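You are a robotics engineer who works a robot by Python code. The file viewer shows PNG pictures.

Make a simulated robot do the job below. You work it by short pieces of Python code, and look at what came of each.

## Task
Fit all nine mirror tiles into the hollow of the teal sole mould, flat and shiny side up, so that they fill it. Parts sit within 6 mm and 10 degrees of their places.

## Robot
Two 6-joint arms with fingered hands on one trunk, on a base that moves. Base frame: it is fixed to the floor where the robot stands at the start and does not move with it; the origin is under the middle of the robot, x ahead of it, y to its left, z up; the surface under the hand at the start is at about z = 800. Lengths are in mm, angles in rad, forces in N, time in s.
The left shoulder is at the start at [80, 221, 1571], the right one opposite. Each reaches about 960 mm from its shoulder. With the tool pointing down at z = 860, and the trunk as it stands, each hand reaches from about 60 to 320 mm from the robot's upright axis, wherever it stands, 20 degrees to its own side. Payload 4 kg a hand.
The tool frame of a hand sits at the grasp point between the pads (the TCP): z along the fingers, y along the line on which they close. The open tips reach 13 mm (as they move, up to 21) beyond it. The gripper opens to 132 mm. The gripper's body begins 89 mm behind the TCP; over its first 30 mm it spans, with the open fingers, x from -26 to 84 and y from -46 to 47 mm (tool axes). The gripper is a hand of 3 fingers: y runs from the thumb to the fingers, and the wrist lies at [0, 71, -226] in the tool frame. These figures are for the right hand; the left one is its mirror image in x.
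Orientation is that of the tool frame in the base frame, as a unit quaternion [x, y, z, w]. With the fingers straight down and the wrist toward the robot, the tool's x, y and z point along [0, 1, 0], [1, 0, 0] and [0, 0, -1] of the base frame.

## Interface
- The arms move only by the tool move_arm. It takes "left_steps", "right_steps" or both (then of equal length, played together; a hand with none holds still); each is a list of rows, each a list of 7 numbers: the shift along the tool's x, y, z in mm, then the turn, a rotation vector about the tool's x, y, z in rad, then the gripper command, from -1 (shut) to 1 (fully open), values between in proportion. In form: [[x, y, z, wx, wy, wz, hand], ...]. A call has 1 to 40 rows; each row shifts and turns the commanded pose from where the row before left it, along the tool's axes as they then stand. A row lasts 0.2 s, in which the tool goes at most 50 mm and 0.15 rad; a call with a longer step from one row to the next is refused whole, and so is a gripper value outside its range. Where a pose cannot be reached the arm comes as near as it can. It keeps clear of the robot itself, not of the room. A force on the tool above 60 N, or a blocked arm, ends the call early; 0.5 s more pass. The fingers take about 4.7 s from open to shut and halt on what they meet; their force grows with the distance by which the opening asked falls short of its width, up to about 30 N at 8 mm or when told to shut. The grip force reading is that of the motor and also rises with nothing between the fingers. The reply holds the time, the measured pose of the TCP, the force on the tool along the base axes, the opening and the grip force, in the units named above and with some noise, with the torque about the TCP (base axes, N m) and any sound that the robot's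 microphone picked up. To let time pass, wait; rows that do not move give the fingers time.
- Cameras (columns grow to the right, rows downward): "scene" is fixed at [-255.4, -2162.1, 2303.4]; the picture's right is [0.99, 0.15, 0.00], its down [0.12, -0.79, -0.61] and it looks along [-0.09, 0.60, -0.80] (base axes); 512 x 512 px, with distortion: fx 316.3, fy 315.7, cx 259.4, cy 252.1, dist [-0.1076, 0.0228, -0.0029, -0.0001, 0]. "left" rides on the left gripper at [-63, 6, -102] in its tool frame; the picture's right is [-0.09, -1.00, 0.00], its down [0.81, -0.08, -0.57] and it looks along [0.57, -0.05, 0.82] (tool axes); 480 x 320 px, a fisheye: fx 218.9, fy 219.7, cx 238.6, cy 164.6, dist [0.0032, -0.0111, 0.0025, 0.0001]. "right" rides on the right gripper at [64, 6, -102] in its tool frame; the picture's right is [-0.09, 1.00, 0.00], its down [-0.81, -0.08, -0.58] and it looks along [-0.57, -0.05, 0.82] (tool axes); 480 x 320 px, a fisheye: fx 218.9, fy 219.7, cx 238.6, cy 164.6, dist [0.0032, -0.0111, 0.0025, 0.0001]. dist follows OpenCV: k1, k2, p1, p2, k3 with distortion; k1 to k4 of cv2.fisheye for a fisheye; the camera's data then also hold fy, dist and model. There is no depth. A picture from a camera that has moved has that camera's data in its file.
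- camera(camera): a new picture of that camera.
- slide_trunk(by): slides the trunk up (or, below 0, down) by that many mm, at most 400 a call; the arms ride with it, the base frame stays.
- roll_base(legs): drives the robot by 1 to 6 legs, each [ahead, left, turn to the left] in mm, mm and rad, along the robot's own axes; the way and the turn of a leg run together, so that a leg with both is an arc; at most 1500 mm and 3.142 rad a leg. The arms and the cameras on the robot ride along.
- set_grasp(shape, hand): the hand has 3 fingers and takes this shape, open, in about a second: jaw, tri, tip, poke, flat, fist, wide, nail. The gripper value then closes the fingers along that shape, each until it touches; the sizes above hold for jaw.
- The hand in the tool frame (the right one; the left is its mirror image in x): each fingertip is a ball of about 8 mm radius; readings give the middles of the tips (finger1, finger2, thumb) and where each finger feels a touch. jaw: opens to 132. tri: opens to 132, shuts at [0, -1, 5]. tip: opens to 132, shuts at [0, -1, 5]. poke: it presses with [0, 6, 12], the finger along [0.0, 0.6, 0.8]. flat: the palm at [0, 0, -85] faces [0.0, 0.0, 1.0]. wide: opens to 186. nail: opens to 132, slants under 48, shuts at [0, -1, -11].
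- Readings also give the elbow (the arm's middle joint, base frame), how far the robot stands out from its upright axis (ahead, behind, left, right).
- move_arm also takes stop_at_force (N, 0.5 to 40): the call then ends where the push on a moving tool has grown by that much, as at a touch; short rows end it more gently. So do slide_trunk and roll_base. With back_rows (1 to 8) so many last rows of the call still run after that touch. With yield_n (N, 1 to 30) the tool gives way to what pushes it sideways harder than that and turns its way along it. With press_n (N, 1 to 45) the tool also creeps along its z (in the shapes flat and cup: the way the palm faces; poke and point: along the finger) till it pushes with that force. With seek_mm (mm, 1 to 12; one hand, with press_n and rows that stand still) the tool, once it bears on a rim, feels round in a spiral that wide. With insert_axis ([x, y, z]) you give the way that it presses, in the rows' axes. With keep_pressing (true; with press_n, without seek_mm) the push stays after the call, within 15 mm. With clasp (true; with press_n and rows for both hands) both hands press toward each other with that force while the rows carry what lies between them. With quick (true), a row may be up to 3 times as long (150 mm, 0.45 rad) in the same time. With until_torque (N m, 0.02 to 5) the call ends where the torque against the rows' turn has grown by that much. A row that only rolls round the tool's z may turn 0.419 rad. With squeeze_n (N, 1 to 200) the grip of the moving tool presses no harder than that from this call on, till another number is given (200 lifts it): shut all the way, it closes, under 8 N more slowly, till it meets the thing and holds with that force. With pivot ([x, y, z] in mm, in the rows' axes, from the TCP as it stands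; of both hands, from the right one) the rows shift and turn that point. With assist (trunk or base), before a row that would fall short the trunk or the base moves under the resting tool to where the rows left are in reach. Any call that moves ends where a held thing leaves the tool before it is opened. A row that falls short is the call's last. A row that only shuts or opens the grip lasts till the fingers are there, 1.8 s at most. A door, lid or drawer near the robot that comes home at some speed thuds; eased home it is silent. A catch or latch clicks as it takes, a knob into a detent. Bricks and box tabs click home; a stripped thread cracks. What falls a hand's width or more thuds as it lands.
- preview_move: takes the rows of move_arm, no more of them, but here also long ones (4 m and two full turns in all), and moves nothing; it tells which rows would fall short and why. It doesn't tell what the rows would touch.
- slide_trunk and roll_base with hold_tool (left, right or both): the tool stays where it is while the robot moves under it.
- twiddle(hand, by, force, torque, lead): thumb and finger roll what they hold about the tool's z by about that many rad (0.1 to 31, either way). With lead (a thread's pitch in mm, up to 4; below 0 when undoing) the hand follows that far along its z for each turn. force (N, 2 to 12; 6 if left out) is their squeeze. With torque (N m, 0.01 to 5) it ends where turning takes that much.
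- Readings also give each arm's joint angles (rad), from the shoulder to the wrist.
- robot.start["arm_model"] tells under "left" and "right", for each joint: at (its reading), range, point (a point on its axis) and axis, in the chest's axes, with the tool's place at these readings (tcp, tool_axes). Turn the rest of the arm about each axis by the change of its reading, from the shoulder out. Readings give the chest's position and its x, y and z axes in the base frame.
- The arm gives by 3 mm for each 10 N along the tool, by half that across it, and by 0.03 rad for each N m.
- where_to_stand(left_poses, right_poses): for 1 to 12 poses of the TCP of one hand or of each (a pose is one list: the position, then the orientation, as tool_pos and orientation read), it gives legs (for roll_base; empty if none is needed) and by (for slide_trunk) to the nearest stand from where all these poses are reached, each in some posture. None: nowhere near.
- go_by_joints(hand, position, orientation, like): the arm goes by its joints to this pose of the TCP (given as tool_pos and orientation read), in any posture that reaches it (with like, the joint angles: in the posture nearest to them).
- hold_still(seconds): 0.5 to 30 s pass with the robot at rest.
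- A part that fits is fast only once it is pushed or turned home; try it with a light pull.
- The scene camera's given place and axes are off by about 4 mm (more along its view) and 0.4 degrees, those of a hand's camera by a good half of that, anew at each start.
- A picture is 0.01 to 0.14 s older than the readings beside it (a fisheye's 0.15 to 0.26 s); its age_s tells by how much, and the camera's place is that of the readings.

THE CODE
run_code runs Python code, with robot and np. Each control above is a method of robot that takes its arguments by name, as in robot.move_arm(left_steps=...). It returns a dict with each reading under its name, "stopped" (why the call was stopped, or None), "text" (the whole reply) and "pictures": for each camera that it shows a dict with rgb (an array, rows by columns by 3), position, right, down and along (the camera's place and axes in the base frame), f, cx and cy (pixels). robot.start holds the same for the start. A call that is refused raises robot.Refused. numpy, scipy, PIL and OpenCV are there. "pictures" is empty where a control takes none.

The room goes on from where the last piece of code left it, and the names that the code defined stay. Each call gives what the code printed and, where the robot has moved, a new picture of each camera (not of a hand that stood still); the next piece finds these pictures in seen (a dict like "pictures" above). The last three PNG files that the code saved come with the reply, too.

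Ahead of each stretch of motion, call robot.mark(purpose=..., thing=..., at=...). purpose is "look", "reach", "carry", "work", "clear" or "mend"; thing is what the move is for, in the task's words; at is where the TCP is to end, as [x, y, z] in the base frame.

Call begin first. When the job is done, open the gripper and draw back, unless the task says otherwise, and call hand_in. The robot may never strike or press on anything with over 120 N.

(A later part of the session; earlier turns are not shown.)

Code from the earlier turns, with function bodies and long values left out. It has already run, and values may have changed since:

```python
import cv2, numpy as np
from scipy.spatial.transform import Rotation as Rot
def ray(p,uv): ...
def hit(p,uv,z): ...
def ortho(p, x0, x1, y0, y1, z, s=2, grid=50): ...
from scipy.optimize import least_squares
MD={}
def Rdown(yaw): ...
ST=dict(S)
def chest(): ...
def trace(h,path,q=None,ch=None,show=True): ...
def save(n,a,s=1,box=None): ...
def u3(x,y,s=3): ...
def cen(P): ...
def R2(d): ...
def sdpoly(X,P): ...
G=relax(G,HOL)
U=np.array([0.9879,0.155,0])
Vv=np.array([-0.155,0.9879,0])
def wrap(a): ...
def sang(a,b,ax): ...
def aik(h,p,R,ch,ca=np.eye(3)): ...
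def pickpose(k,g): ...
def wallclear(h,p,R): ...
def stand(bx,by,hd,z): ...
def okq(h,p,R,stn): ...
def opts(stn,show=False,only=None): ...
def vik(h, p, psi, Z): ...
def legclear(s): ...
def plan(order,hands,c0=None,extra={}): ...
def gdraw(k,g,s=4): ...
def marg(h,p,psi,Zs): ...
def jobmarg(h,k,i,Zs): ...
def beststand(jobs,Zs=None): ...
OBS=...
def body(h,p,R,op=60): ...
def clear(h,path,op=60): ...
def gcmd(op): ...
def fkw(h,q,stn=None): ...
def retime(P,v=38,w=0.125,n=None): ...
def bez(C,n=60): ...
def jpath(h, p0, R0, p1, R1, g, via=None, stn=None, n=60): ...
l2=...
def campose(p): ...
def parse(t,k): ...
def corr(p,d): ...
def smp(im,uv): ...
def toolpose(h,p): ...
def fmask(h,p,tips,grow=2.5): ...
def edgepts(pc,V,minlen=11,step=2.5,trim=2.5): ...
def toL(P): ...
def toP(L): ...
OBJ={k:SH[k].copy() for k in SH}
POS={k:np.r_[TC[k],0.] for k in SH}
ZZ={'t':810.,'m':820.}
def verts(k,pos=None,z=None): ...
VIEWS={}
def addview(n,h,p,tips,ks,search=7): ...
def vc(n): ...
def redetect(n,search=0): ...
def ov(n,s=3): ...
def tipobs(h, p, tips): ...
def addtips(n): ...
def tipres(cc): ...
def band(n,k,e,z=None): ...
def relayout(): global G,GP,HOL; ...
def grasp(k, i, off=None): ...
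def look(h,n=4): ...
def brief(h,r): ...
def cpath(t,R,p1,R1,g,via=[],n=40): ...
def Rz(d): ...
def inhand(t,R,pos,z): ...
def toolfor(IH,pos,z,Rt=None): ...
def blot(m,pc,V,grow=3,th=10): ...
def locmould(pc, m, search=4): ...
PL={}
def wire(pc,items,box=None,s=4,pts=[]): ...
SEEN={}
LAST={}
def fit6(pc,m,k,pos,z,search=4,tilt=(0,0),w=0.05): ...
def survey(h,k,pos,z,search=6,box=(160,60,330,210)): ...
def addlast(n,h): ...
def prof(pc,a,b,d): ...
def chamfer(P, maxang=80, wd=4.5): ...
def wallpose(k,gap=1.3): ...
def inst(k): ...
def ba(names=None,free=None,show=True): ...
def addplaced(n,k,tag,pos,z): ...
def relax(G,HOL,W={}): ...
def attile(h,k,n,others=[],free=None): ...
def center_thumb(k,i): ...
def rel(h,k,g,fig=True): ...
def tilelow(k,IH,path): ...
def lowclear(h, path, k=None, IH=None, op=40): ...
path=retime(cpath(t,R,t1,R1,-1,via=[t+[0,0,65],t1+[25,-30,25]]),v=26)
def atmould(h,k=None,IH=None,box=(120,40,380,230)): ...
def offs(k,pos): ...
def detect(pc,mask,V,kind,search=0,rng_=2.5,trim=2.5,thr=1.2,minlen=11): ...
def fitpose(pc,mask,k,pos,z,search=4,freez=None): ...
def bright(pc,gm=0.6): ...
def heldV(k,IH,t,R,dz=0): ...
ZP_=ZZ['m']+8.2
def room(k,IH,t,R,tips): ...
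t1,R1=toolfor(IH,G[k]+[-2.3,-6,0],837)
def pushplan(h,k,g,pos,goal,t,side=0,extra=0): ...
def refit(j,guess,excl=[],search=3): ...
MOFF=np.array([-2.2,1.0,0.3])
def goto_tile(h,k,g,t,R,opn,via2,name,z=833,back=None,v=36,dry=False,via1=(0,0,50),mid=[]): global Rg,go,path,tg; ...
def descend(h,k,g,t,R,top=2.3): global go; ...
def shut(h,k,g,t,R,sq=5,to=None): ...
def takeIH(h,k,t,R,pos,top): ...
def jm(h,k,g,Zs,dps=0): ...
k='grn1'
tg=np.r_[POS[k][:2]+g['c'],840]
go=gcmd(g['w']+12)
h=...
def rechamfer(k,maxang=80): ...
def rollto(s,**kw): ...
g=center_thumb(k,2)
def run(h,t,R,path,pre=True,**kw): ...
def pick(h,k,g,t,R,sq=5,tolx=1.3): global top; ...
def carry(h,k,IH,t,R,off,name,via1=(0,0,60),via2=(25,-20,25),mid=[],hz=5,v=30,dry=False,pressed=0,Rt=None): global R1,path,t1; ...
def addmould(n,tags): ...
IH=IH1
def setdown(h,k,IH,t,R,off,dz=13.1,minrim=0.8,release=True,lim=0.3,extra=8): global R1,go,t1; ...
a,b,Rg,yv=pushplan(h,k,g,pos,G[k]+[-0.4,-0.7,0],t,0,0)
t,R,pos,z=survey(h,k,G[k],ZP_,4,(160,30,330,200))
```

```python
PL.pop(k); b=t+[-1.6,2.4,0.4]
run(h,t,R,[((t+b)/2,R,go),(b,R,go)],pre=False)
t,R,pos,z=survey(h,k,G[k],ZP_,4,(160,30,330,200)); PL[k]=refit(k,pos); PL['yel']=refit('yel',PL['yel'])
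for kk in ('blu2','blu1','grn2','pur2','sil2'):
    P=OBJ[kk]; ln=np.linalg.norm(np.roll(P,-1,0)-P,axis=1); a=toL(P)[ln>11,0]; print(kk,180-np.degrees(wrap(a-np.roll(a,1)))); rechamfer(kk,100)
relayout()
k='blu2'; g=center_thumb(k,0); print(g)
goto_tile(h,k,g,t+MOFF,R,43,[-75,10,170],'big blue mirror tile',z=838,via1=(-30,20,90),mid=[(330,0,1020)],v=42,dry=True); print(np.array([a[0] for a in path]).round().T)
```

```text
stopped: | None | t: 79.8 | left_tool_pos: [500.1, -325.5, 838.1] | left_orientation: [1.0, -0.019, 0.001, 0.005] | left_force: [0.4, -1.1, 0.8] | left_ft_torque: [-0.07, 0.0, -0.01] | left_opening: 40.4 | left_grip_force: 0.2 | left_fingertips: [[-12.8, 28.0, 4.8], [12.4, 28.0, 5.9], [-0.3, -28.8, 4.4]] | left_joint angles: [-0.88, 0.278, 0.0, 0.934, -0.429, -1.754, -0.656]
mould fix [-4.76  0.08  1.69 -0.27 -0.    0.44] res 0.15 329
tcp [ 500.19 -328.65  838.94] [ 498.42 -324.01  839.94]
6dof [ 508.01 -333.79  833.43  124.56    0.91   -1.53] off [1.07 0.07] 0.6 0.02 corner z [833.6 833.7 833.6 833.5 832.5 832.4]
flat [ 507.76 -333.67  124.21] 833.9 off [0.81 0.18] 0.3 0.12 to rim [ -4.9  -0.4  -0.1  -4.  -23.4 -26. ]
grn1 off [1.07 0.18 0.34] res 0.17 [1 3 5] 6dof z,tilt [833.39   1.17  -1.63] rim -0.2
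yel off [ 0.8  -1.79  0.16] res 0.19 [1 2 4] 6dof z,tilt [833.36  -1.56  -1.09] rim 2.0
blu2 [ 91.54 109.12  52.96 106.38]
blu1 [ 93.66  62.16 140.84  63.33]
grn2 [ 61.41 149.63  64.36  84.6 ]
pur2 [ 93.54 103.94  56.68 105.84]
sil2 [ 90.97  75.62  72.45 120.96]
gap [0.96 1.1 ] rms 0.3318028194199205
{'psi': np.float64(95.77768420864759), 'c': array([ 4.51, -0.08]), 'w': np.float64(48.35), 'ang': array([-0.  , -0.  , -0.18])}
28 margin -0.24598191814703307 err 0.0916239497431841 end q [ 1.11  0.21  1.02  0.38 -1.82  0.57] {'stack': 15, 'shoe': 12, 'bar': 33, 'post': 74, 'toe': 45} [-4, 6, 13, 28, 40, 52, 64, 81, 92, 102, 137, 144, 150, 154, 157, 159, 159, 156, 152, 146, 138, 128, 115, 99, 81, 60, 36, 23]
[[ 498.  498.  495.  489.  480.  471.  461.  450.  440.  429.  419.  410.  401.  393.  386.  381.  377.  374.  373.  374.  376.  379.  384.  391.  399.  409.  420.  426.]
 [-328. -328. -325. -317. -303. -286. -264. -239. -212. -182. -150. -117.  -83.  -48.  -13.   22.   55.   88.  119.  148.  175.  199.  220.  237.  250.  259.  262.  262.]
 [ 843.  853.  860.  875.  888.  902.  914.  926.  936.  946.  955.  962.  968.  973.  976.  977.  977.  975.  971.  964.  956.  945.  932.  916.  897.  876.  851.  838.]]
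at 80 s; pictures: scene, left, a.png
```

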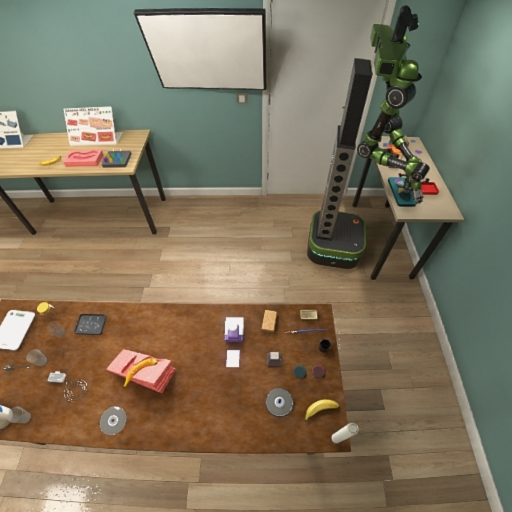

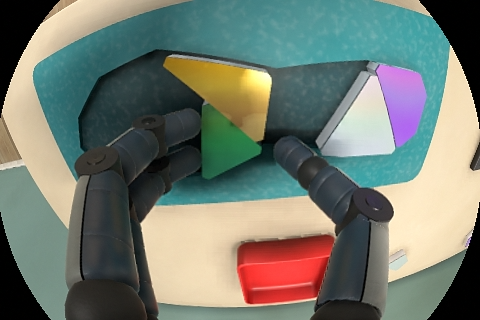

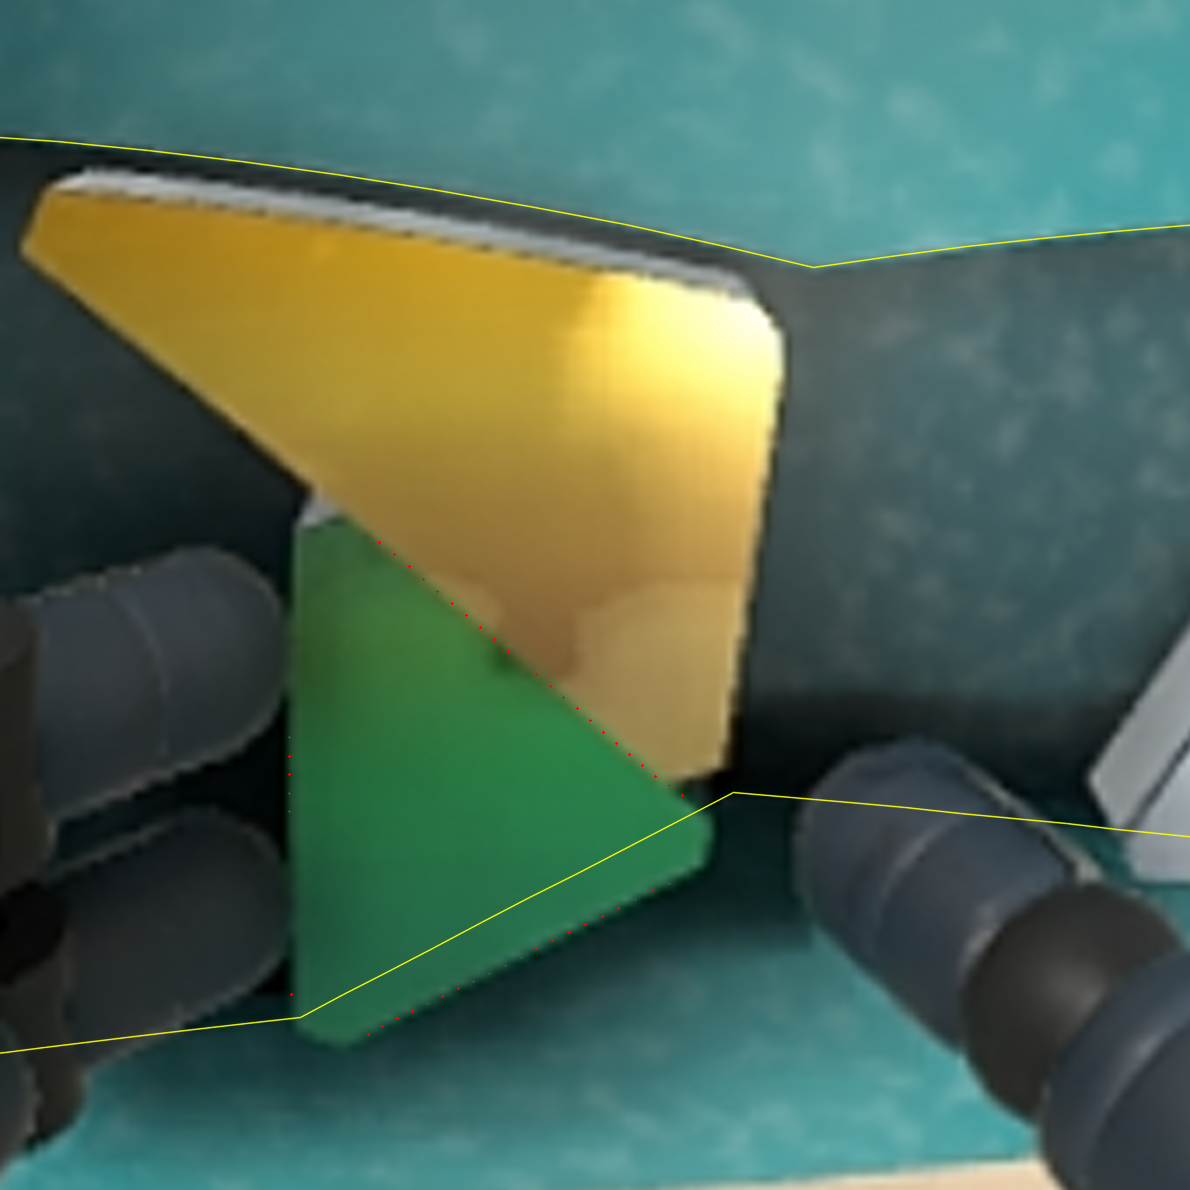

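```python
MOFF=np.array([-1.5,3.2,0.6])
def fkv(h,Q,stn):
    m=MD[h]; n=len(Q); R=np.tile(np.eye(3),(n,1,1)); t=np.zeros((n,3))
    for i in range(6):
        Ri=Rot.from_rotvec(np.outer(Q[:,i]-m['at'][i],m['ax'][i])).as_matrix(); t=t+np.einsum('nij,nj->ni',R,m['pt'][i]-Ri@m['pt'][i]); R=R@Ri
    return (R@m['tcp']+t)@stn[1].T+stn[0],stn[1]@R@m['R']
def optpath(h,p0,R0,p1,R1,g,seeds,stn=None,n=50,want=38):
    from math import comb
    stn=chest() if stn is None else stn; q0=aik(h,p0,R0,*stn)[0][0]; q1=aik(h,p1,R1,*stn)[0][0]; s=np.linspace(0,1,n)[:,None]; m=5
    Bm=np.hstack([comb(m,i)*s**i*(1-s)**(m-i) for i in range(1,m)]); BX,BR=body(h,np.zeros(3),np.eye(3),55); BX=np.vstack([BX,[22,0,6],[-22,0,6]]); BR=np.r_[BR,12,12]; rg=MD[h]['rng']
    def dist(P,R):
        X=P[:,None]+np.einsum('nij,bj->nbi',R,BX); D=[(822-X@U-BR).min(1),(420-X@Vv-BR).min(1)]
        for a,b,rr in OBS.values():
            a=np.array(a,float);e=np.array(b)-a; tt=np.clip((X-a)@e/(e@e),0,1); D.append((np.linalg.norm(X-a-tt[...,None]*e,axis=-1)-BR-rr).min(1))
        return np.array(D),(X[...,2]-BR).min(1)
    D0,z0=dist(np.array([p0,p1]),np.array([R0,R1]))
    def f(c):
        Q=q0+(q1-q0)*s+Bm@c.reshape(-1,6); P,R=fkv(h,Q,stn); D,zl=dist(P,R); d0=np.linalg.norm((P-p0)[:,:2],axis=1); d1=np.linalg.norm((P-p1)[:,:2],axis=1)
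        need=np.minimum(want,np.minimum(D0[:,:1]+0.15*d0,D0[:,1:]+0.15*d1)); zn=np.minimum(858,np.minimum(z0[0]+0.6*d0,z0[1]+0.5*d1))
        dr=Rot.from_matrix(R[1:]@R[:-1].transpose(0,2,1)).as_rotvec()
        return np.r_[(np.diff(P,axis=0)/45).ravel(),(dr/0.14).ravel(),(np.diff(Q,axis=0)*3).ravel(),np.maximum(0,need-D).ravel()*0.2,np.maximum(0,zn-zl)*0.3,np.maximum(0,0.15-np.minimum(Q-rg[:,0],rg[:,1]-Q)).ravel()*30,np.maximum(0,-0.5-Q[:,1])*20,np.maximum(0,0.6-Q[:,2])*20,np.maximum(0,0.4+Q[:,4])*20,R[:,2,:2].ravel()*0.25]
    best=None
    for via in seeds:
        Q=[];q=q0
        for a,b,_ in jpath(h,p0,R0,p1,R1,g,via=via,stn=stn,n=n):
            r=aik(h,a,b,*stn); q=r[0][0] if r else q; Q.append(q)
        c=np.linalg.lstsq(Bm,np.array(Q)-q0-(q1-q0)*s,rcond=None)[0]; r=least_squares(f,c.ravel(),max_nfev=60); print('cost',round(r.cost,1),end='; ')
        if best is None or r.cost<best.cost: best=r
    P,R=fkv(h,q0+(q1-q0)*s+Bm@best.x.reshape(-1,6),stn); P=P+(p0-P[0])*(1-s)+(p1-P[-1])*s; out=[(P[i],R[i],g) for i in range(n)]; out[0]=(p0,R0,g); out[-1]=(p1,R1,g); return out
def seeds(p0,p1): return [[p0+[0,0,200],p1+[0,0,200]],[np.r_[680,p0[1],890],np.r_[680,p1[1],890]]]
def report(h,path,k=None,IH=None):
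    Q=trace(h,path,show=False); cl=clear(h,path,50); lc=lowclear(h,path,k,IH,50)
    print(len(path),'margin %.2f err %.2f elbow %.2f dq %.2f'%(Q[:,-1].min(),Q[:,-2].max(),Q[:,2].min(),abs(np.diff(Q[:,:6],axis=0)).max()),'end q',Q[-1,:6],cl,lc)
    print(np.array([np.r_[a,np.degrees(np.arccos(min(1,-b[2,2])))] for a,b,_ in path[1::2]]).round().T); return min([99,*cl.values()])
def plan_reach(h,k,g,t,R,opn,z=836,dps=0):
    global go,path,tg,Rg
    tg=np.r_[POS[k][:2]+R2(POS[k][2])@g['c'],z]; Rg=Rdown(g['psi']+POS[k][2]+dps); go=gcmd(g['w']+12); n2=t+[0,0,14]; g1=gcmd(opn)
    path=[(t+[0,0,4],R,g1),(n2,R,g1)]+retime(optpath(h,n2,R,tg,Rg,go,seeds(n2,tg)),v=44,w=0.143); return report(h,path)
t=t+MOFF; plan_reach(h,k,g,t,R,44)
```

```text
cost 12.5; cost 9.9; 27 margin 0.15 err 0.04 elbow 0.95 dq 0.12 end q [ 1.11  0.21  1.01  0.38 -1.82  0.57] {'stack': 17, 'shoe': 15, 'bar': 43, 'post': 41, 'toe': 53, 'sign': 51, 'rack': 41, 'tray': 56} [4, 14, 16, 31, 41, 68, 69, 68, 66, 64, 63, 62, 62, 63, 64, 66, 69, 71, 73, 74, 74, 71, 67, 58, 47, 31, 21]
[[ 499.  525.  559.  585.  602.  612.  615.  612.  601.  579.  545.  497.  441.]
 [-325. -304. -255. -198. -139.  -80.  -22.   37.   97.  157.  212.  255.  267.]
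 [ 854.  876.  888.  890.  887.  886.  887.  891.  896.  898.  894.  878.  847.]
 [   0.    6.   11.   14.   16.   17.   18.   19.   18.   17.   14.   10.    2.]]
at 80 s; pictures: none, as the robot has not moved
```

```python
pc=vc('l2'); t_,R_=toolpose('left',corr(l2,VIEWS['l2']['d']))
def intool(uv,x):
    c=R_.T@(pc['position']-t_); v=R_.T@ray(pc,uv)[0]; return c+v*(x-c[0])/v[0]
for x in (-10,-12): print('thumb knuckle',intool(u3(1152,622),x),'rim',intool(u3(1207,650),x),'finger knuckle',intool(u3(246,486),x-12),intool(u3(187,510),x-12))
save('a.png',np.vstack([np.hstack([ortho(vc(n),385,495,110,220,z,3.4,20) for z in (840,860,875,890)]) for n in ('l1','l2','l3')]))
save('b.png',VIEWS['l4']['p']['rgb'],6,(0,90,160,310))
print(tg,Rg[:,1])
```

```text
thumb knuckle [-10.   -57.94 -48.99] rim [-10.   -65.51 -54.52] finger knuckle [-22.    52.96 -49.94] [-22.    58.49 -55.18]
thumb knuckle [-12.   -55.44 -50.98] rim [-12.   -62.7  -56.29] finger knuckle [-24.    50.42 -52.51] [-24.    55.66 -57.47]
[426.05 262.25 836.  ] [-0.1   0.99  0.  ]
at 80 s; pictures: a.png, b.png
```

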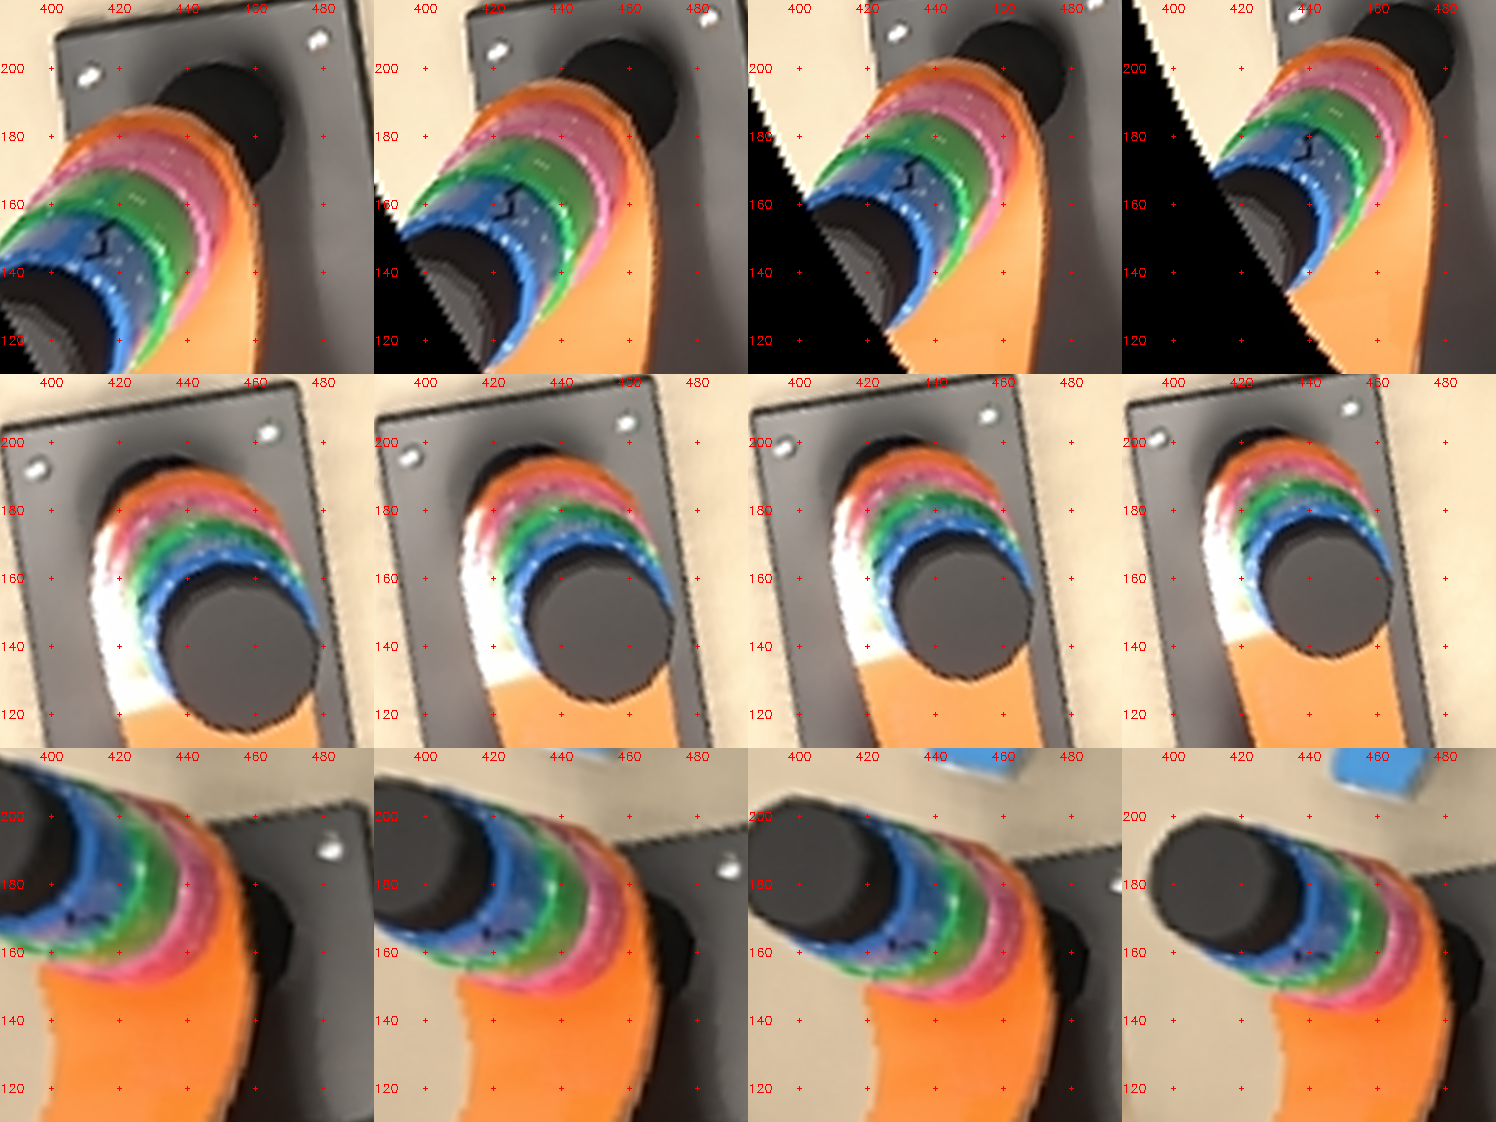

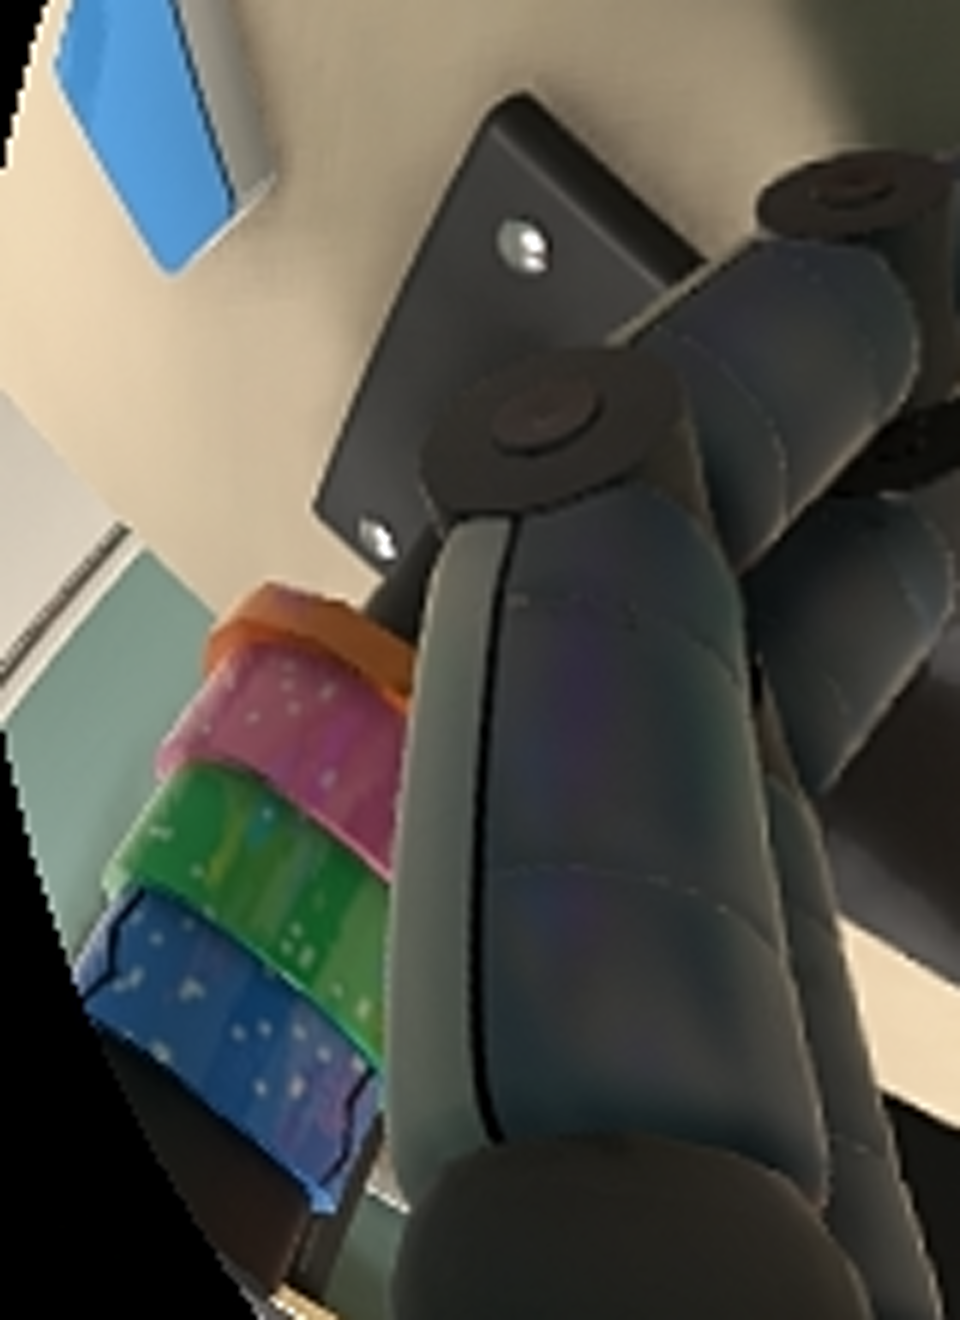

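```python
OBS.update(stack=((435,168,865),(435,168,910),23),shoe=((450,90,875),(470,20,890),38),heel1=((423,184,855),(442,187,855),9),heel2=((442,187,855),(454,170,855),9),heel3=((454,170,855),(462,120,858),11))
def body(h,p,R,op=60):
    sx=1 if h=='right' else -1; o=op/2+8; kn=min(57.3,39+0.3*op)
    B=[((0,71,-226),58),((0,26,-172),48),((sx*60,6,-108),28),((0,0,-125),45),((0,38,-95),24),((0,-34,-95),14),((12,o,6),9),((-12,o,6),9),((0,-o,5),9),((15,kn-5,-50),11),((-15,kn-5,-50),11),((5,-kn,-50),10),((-5,-kn,-50),10)]
    return np.array([p+R@np.array(c,float) for c,r in B]),np.array([r for c,r in B])
gh=dict(g); gh['c']=g['c']+[-0.7,7]; gh['w']=41
if plan_reach(h,k,gh,t,R,44,z=838)>10:
    robot.mark(purpose='reach',thing='big blue mirror tile',at=[tg[0],tg[1]-7,815]); run(h,t,R,path)
    t,R=attile(h,k,'l7',['grn2'],['blu2','grn2']); save('b.png',VIEWS['l7']['p']['rgb'],6,(280,90,480,310))
```

```text
cost 12.5; cost 10.2; 27 margin 0.15 err 0.03 elbow 0.95 dq 0.11 end q [ 1.12  0.23  0.99  0.37 -1.82  0.56] {'stack': 15, 'shoe': 39, 'bar': 39, 'post': 38, 'toe': 50, 'sign': 49, 'rack': 44, 'tray': 53, 'heel1': 25, 'heel2': 25, 'heel3': 38} [4, 14, 15, 30, 39, 66, 66, 65, 63, 61, 59, 59, 59, 60, 62, 64, 67, 70, 73, 74, 74, 72, 67, 59, 47, 32, 23]
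[[ 499.  523.  560.  590.  611.  620.  621.  614.  600.  576.  541.  494.  439.]
 [-325. -304. -254. -194. -129.  -65.   -2.   59.  120.  178.  231.  269.  275.]
 [ 854.  875.  886.  886.  883.  882.  884.  889.  895.  898.  894.  879.  848.]
 [   0.    6.   10.   13.   14.   16.   17.   18.   18.   17.   15.   10.    2.]]
stopped: | None | t: 86.5 | left_tool_pos: [422.7, 271.0, 837.3] | left_orientation: [-0.054, 0.999, -0.001, -0.005] | left_force: [-0.7, -0.4, 0.9] | left_ft_torque: [-0.02, -0.02, -0.02] | left_opening: 51.9 | left_grip_force: 0.1 | left_fingertips: [[-12.5, 34.6, 4.6], [11.4, 34.3, 5.4], [-0.4, -37.0, 4.8]] | left_joint angles: [1.129, 0.216, 0.0, 1.016, 0.367, -1.831, 0.567]
CC {'left': array([ 0.6 ,  0.8 ,  4.59, -0.12, -0.  , -0.04]), 'right': array([ 1.19,  0.52, -5.06, -0.1 ,  0.34, -0.  ])}
z [812.73 825.13 833.57] [0.42 0.41 0.44]
l7 [-1.36  0.08 -0.01 -0.   -0.05 -0.01] {'blu2': 0.03}
tcp [422.76 271.27 838.35] edges [ 5.   24.45 55.18  5.   45.55 38.48] [-146.26 -101.71  -31.09   32.33   95.76  169.19]
at 87 s; pictures: scene, left, a.png, b.png
```

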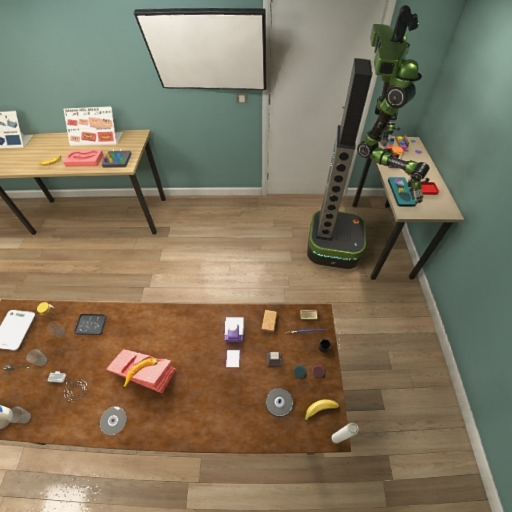

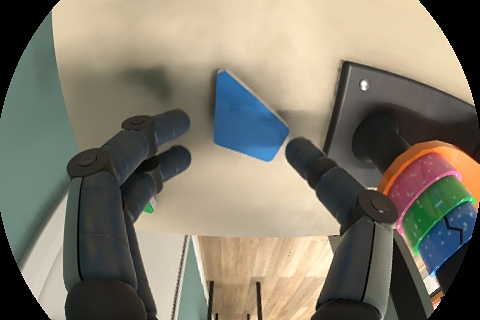

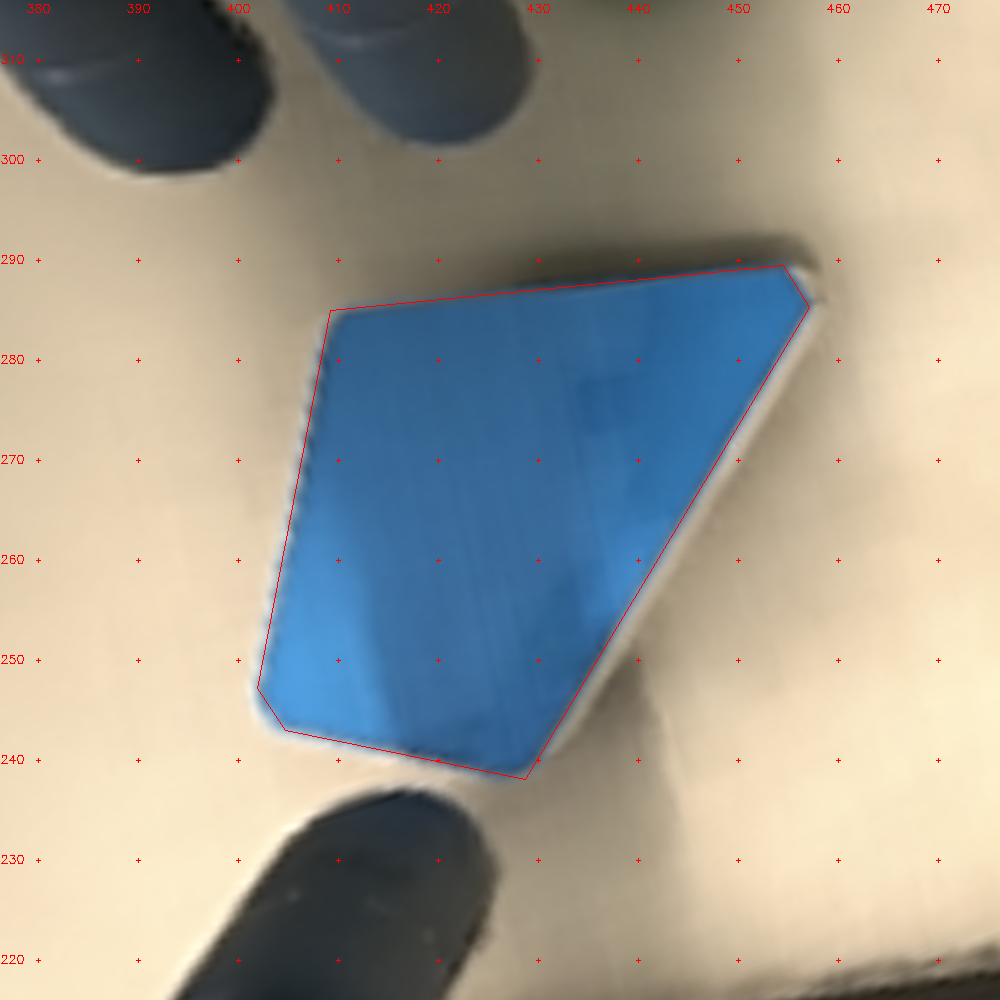

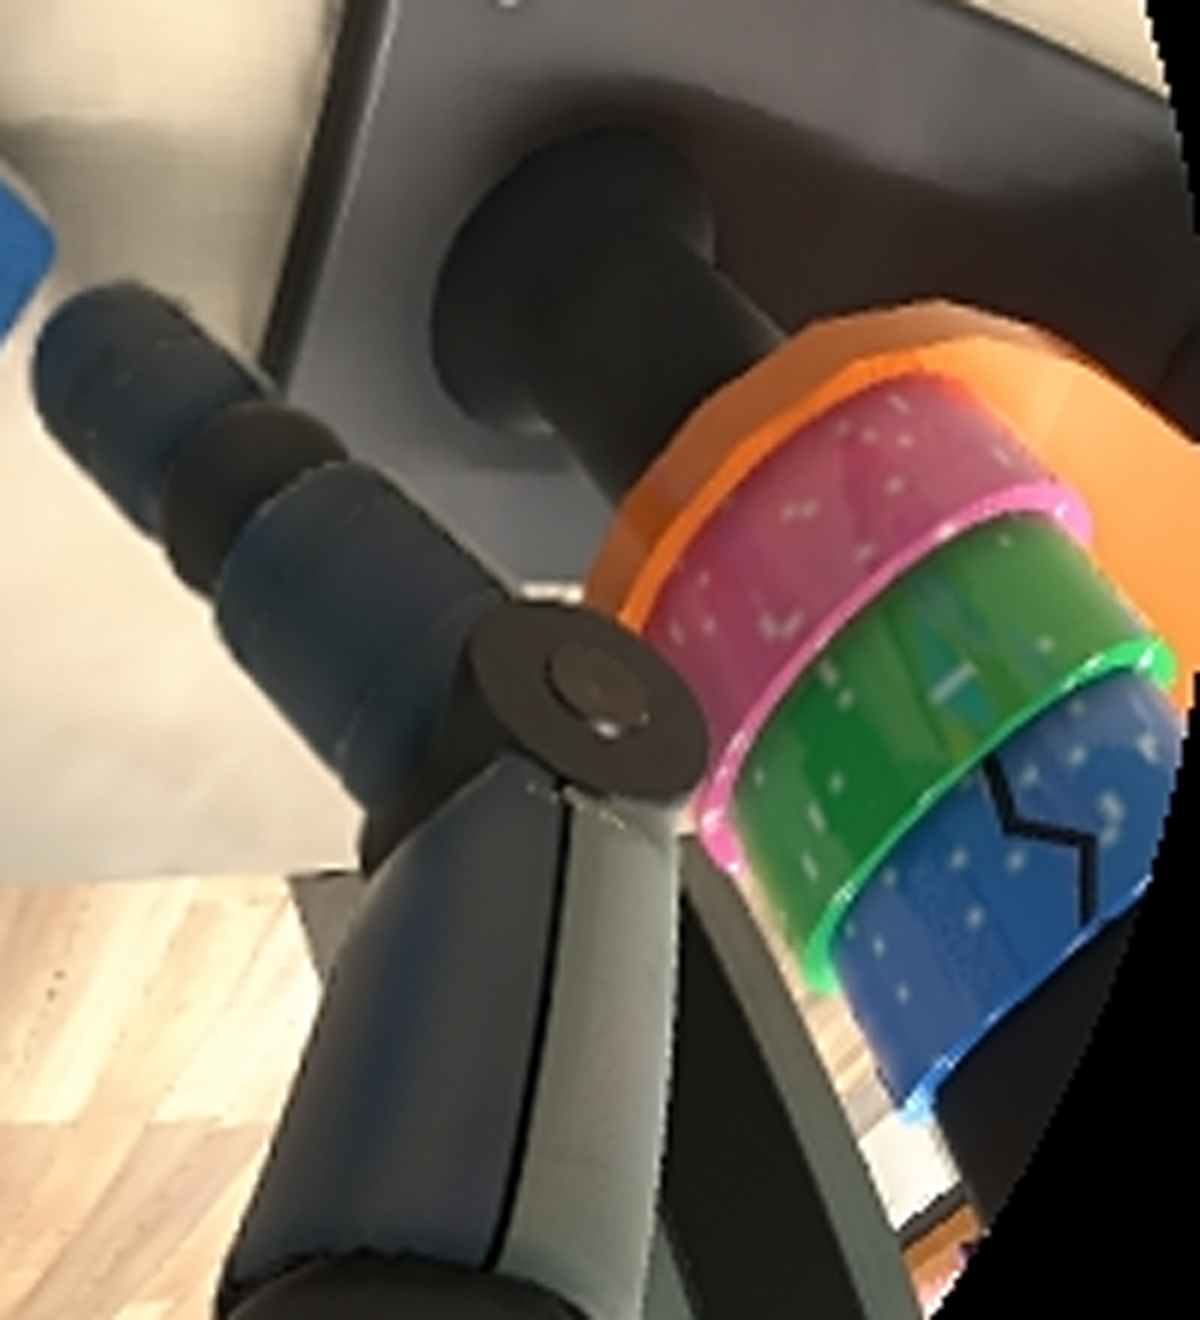

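```python
pc=vc('l7'); u6=lambda L:np.array([[280,90]])+np.array([u3(a,b,6) for a,b in L])
def circ(X): s=least_squares(lambda c:np.linalg.norm(X[:,:2]-c[:2],axis=1)-c[2],[435,168,20]); return s.x
print('flange',circ(hit(pc,u6([(431,320),(450,245),(500,175),(600,128),(670,148),(710,215),(445,380)]),812)))
for zz in (865,870,875,880,885,890): print(zz,'pink top',circ(hit(pc,u6([(700,820),(725,745),(790,655),(870,575),(950,515),(1030,485),(1080,500)]),zz)),'orange top',hit(pc,u6([(612,615),(645,555),(700,480),(780,410),(860,362),(975,335)]),zz-14)[:,:2].round().tolist())
t_,R_=t,R
for x in (-9.5,-11): print('knuckle',intool(u6([(593,690)])[0],x),[intool(q,x).round(1).tolist() for q in u6([(708,745),(690,690),(640,635)])])
print(center_thumb(k,0),POS[k][:2]+center_thumb(k,0)['c'])
```

```text
flange [439.28 170.24  21.37]
865 pink top [423.85 132.5   31.89] orange top [[419.0, 177.0], [428.0, 178.0], [438.0, 177.0], [448.0, 172.0], [455.0, 163.0], [463.0, 145.0]]
870 pink top [427.99 143.01  29.66] orange top [[423.0, 183.0], [431.0, 184.0], [440.0, 183.0], [450.0, 178.0], [457.0, 170.0], [464.0, 153.0]]
875 pink top [432.13 153.53  27.42] orange top [[427.0, 189.0], [434.0, 190.0], [443.0, 189.0], [452.0, 185.0], [459.0, 177.0], [466.0, 161.0]]
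880 pink top [436.26 164.05  25.19] orange top [[431.0, 196.0], [437.0, 196.0], [446.0, 196.0], [454.0, 191.0], [460.0, 184.0], [467.0, 169.0]]
885 pink top [440.4  174.56  22.96] orange top [[434.0, 202.0], [441.0, 203.0], [448.0, 202.0], [456.0, 198.0], [462.0, 191.0], [468.0, 177.0]]
890 pink top [444.54 185.08  20.72] orange top [[438.0, 208.0], [444.0, 209.0], [451.0, 208.0], [458.0, 204.0], [463.0, 198.0], [469.0, 185.0]]
knuckle [ -9.5  -56.27 -47.04] [[-9.5, -64.3, -52.5], [-9.5, -66.0, -47.2], [-9.5, -64.4, -41.4]]
knuckle [-11.   -54.46 -48.58] [[-11.0, -62.3, -53.9], [-11.0, -63.9, -48.7], [-11.0, -62.3, -43.1]]
{'psi': np.float64(95.75577478729342), 'c': array([ 4.66, -0.11]), 'w': np.float64(48.6), 'ang': array([ 0.  , -0.  , -0.18])} [426.2  262.21]
at 87 s; pictures: none, as the robot has not moved
```

```python
OBS.update(stack=((439,170,868),(439,170,912),23),heel1=((426,186,863),(445,189,863),9),heel2=((445,189,863),(458,172,863),9),heel3=((458,172,863),(465,120,863),11))
P=verts(k)[:,:2]; c=cen(P); nrm=R2(-31.1)[:,0]; dd=(P@nrm).max()-c@nrm; R0_=Rdown(95.8); th=(R0_@np.array([0,-36.3,0]))[:2]
A=np.r_[c+(dd+8+6)*nrm-th,817.2]; B=np.r_[c+(dd+8-17)*nrm-th,817.2]; print(A,B)
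path=retime(cpath(t,R,A,R0_,go,[A+[0,0,24]]),v=12)+[(A+(B-A)*s,R0_,go) for s in (0.2,0.45,0.7,0.9,1)]
print(trace(h,path,show=False)[:,-1].min(),clear(h,path,52))
robot.mark(purpose='work',thing='big blue mirror tile',at=B.tolist()); run(h,t,R,path)
POS0={k:POS[k].copy()}
def dropobs(k):
    for v in VIEWS.values():
        v['obs'].pop(k,None)
        if k in v['ks']: v['ks'].remove(k)
dropobs(k); POS[k]=POS[k]+np.r_[-17*nrm,0]
p,pc,m,t,R=look(h); pos,z,e,o=fitpose(pc,m,k,POS[k],ZZ['t'],9,0.01); pos,z,e,o=fitpose(pc,m,k,pos,z,2,0.01); print(t,pos-POS[k],z,e); save('a.png',wire(pc,[(verts(k,pos,z),(255,255,0))],(120,60,420,280),4,[o]))
```

```text
[448.67 286.32 817.2 ] [428.97 298.2  817.2 ]
0.18908206769261438 {'lwall': 63, 'stack': 17, 'shoe': 84, 'rack': 69, 'heel1': 22, 'heel2': 22, 'heel3': 37}
stopped: | None | t: 88.9 | left_tool_pos: [428.3, 296.0, 814.3] | left_orientation: [-0.048, 0.999, -0.001, 0.002] | left_force: [0.4, -0.8, -0.8] | left_ft_torque: [-0.01, 0.0, 0.0] | left_opening: 52.3 | left_grip_force: 0.2 | left_fingertips: [[-12.5, 34.6, 4.6], [12.5, 34.1, 5.5], [-0.4, -37.0, 4.8]] | left_touch: [-, [14.1, 35.9, 14.8], -] | left_joint angles: [1.148, 0.356, 0.0, 0.733, 0.351, -1.702, 0.485]
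[429.07 296.74 815.61] [-1.13  0.42 -2.74] 812.9882553168605 0.13406332144387942
at 89 s; pictures: scene, left, a.png
```

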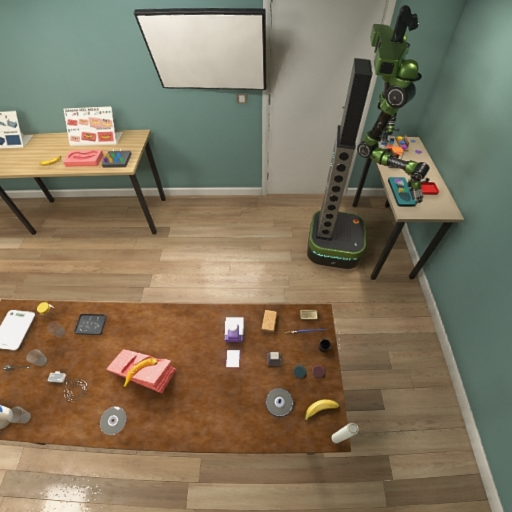

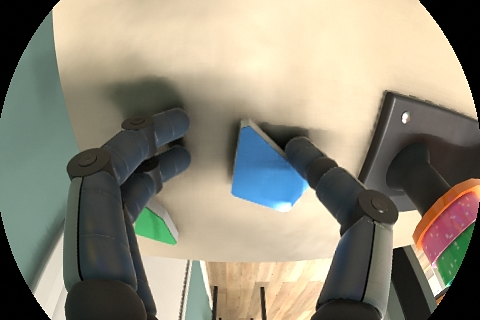

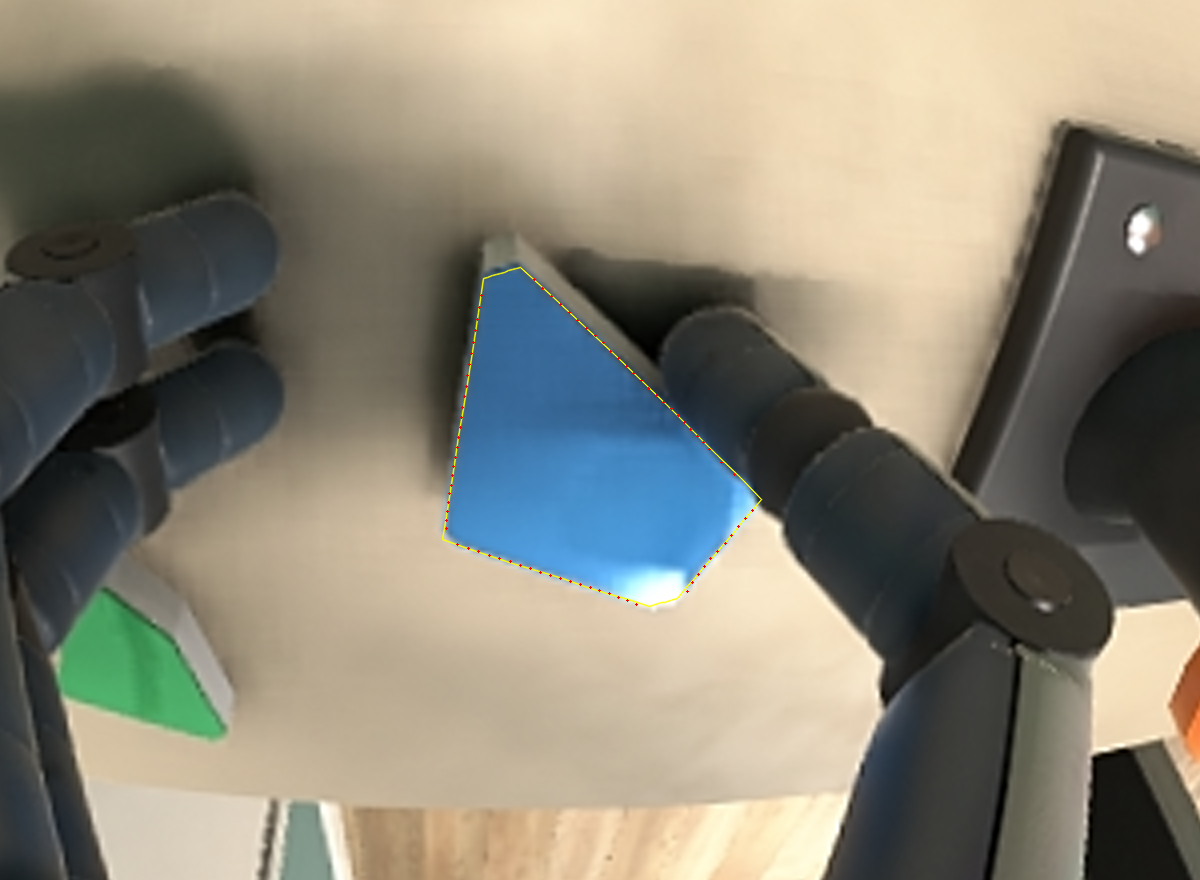

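```python
POS[k]=pos; PL['sil1']=np.array(SEEN['sil1'])-[0.5,0,0.3]
def nomIH(g,top=2.6): R_=Rdown(g['psi']); return inhand(np.r_[g['c'],top],R_,np.zeros(3),0)
def nomtips(g): o=g['w']/2+7; return [[12,o,5],[-12,o,5],[0,-o,4]]
g0=center_thumb(k,0); o0=float((g0['c']-cen(OBJ[k]))@R2(g0['psi']+90)[:,0])
for d in (0,1,2,3,4,5):
    g=grasp(k,0,o0+d); I=nomIH(g); print(d,g['ang'],[room(k,I,*toolfor(I,G[k]+[0,dy,0],837),nomtips(g)) for dy in (-0.8,)])
```

```text
0 [ 0.    0.   -0.18] [{'rim': 0.8, 'pur1': (7.2, 22.3), 'sil1': (2.9, 0.6), 'yel': (2.1, 0.3), 'grn1': (3.9, 25.3), 'balls_to_rim': array([-6., -6., -6.])}]
1 [ 0.   -0.    7.46] [{'rim': 0.8, 'pur1': (7.2, 23.3), 'sil1': (2.9, 1.2), 'yel': (2.1, -0.3), 'grn1': (3.9, 24.3), 'balls_to_rim': array([-6., -6., -6.])}]
2 [ 0.   -0.   15.35] [{'rim': 0.8, 'pur1': (7.2, 24.2), 'sil1': (2.9, 1.9), 'yel': (2.1, -0.8), 'grn1': (3.9, 23.3), 'balls_to_rim': array([-5., -6., -6.])}]
3 [ 2.1   0.   17.47] [{'rim': 0.8, 'pur1': (7.2, 25.1), 'sil1': (2.9, 2.7), 'yel': (2.1, -1.2), 'grn1': (3.9, 22.3), 'balls_to_rim': array([-5., -6., -6.])}]
4 [ 9.8   0.   17.47] [{'rim': 0.8, 'pur1': (7.2, 26.1), 'sil1': (2.9, 3.5), 'yel': (2.1, -1.7), 'grn1': (3.9, 21.3), 'balls_to_rim': array([-4., -6., -6.])}]
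5 [17.66  0.   17.47] [{'rim': 0.8, 'pur1': (7.2, 27.0), 'sil1': (2.9, 4.4), 'yel': (2.1, -2.2), 'grn1': (3.9, 20.2), 'balls_to_rim': array([-4., -6., -6.])}]
at 89 s; pictures: none, as the robot has not moved
```

```python
g=grasp(k,0,o0+0.8); tg=np.r_[POS[k][:2]+R2(POS[k][2])@g['c'],t[2]+0.3]; Rg=Rdown(g['psi']+POS[k][2]); go=gcmd(57)
path=retime(cpath(t,R,tg,Rg,go,[t+[6,-6,2],tg+[15,0,2]]),v=9)
print([round(float(sdpoly((np.array([[12,36.5,5],[-12,36.5,5],[0,-38,4]])@b.T+a)[:,:2],verts(k)[:,:2]).min()-8),1) for a,b,_ in path],clear(h,path,57))
robot.mark(purpose='reach',thing='big blue mirror tile',at=tg.tolist()); run(h,t,R,path)
t,R,pos,z,c=rel(h,k,g)
```

```text
[5.6, 8.3, 8.5, 6.8, 4.5, 4.3] {'lwall': 68, 'stack': 16, 'shoe': 81, 'rack': 78, 'heel1': 11, 'heel2': 15, 'heel3': 35}
stopped: | None | t: 90.5 | left_tool_pos: [410.4, 271.5, 814.1] | left_orientation: [-0.029, 1.0, 0.0, 0.001] | left_force: [-0.3, -0.6, 0.7] | left_ft_torque: [0.0, 0.03, -0.03] | left_opening: 56.6 | left_grip_force: 0.0 | left_fingertips: [[-11.2, 36.2, 4.6], [11.9, 35.5, 4.9], [0.6, -36.7, 3.8]] | left_touch: [-, [12.0, 38.2, 14.8], -] | left_joint angles: [1.157, 0.248, 0.0, 0.895, 0.325, -1.766, 0.463]
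tcp [409.3  273.04 815.33] tile [-2.34  0.17  0.34] 812.6 res 0.09 | grasp point in tool [ 2.03 -1.46  2.72] yaw err 0.0 tilt [-0.08 -0.18]
at 90 s; pictures: scene, left, a.png
```

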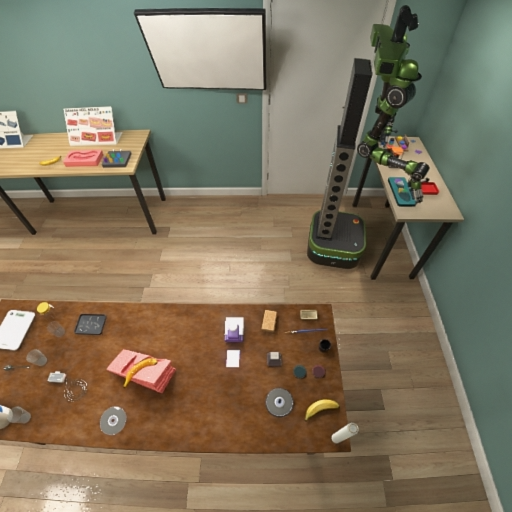

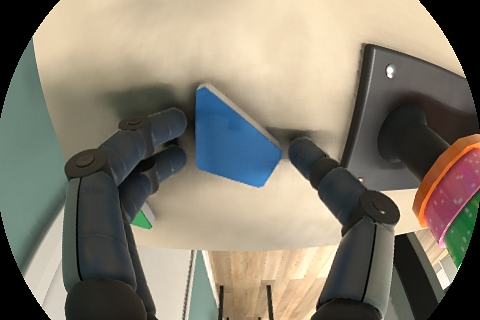

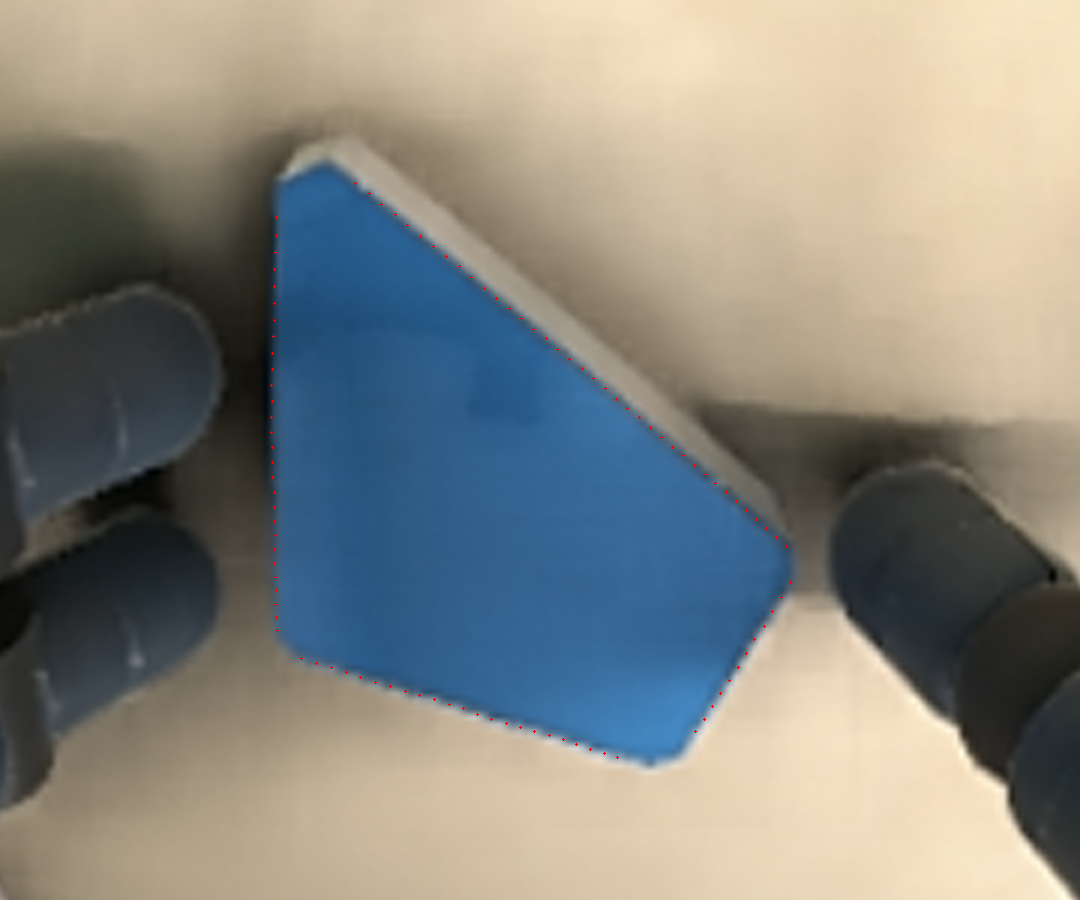

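```python
def zoomtile(pc,k,pos,z,s=14,P=None,half=38):
    P=verts(k,pos,z)[:,:2] if P is None else P; c=cen(P); o=ortho(pc,c[0]-half,c[0]+half,c[1]-half,c[1]+half,z,s,10)
    cv2.polylines(o,[np.c_[(P[:,0]-c[0]+half)*s,(c[1]+half-P[:,1])*s].round().astype(np.int32)],True,(255,0,0),1); return o
save('a.png',zoomtile(LAST['pc'],k,pos,z))
```

```text
at 90 s; pictures: a.png
```

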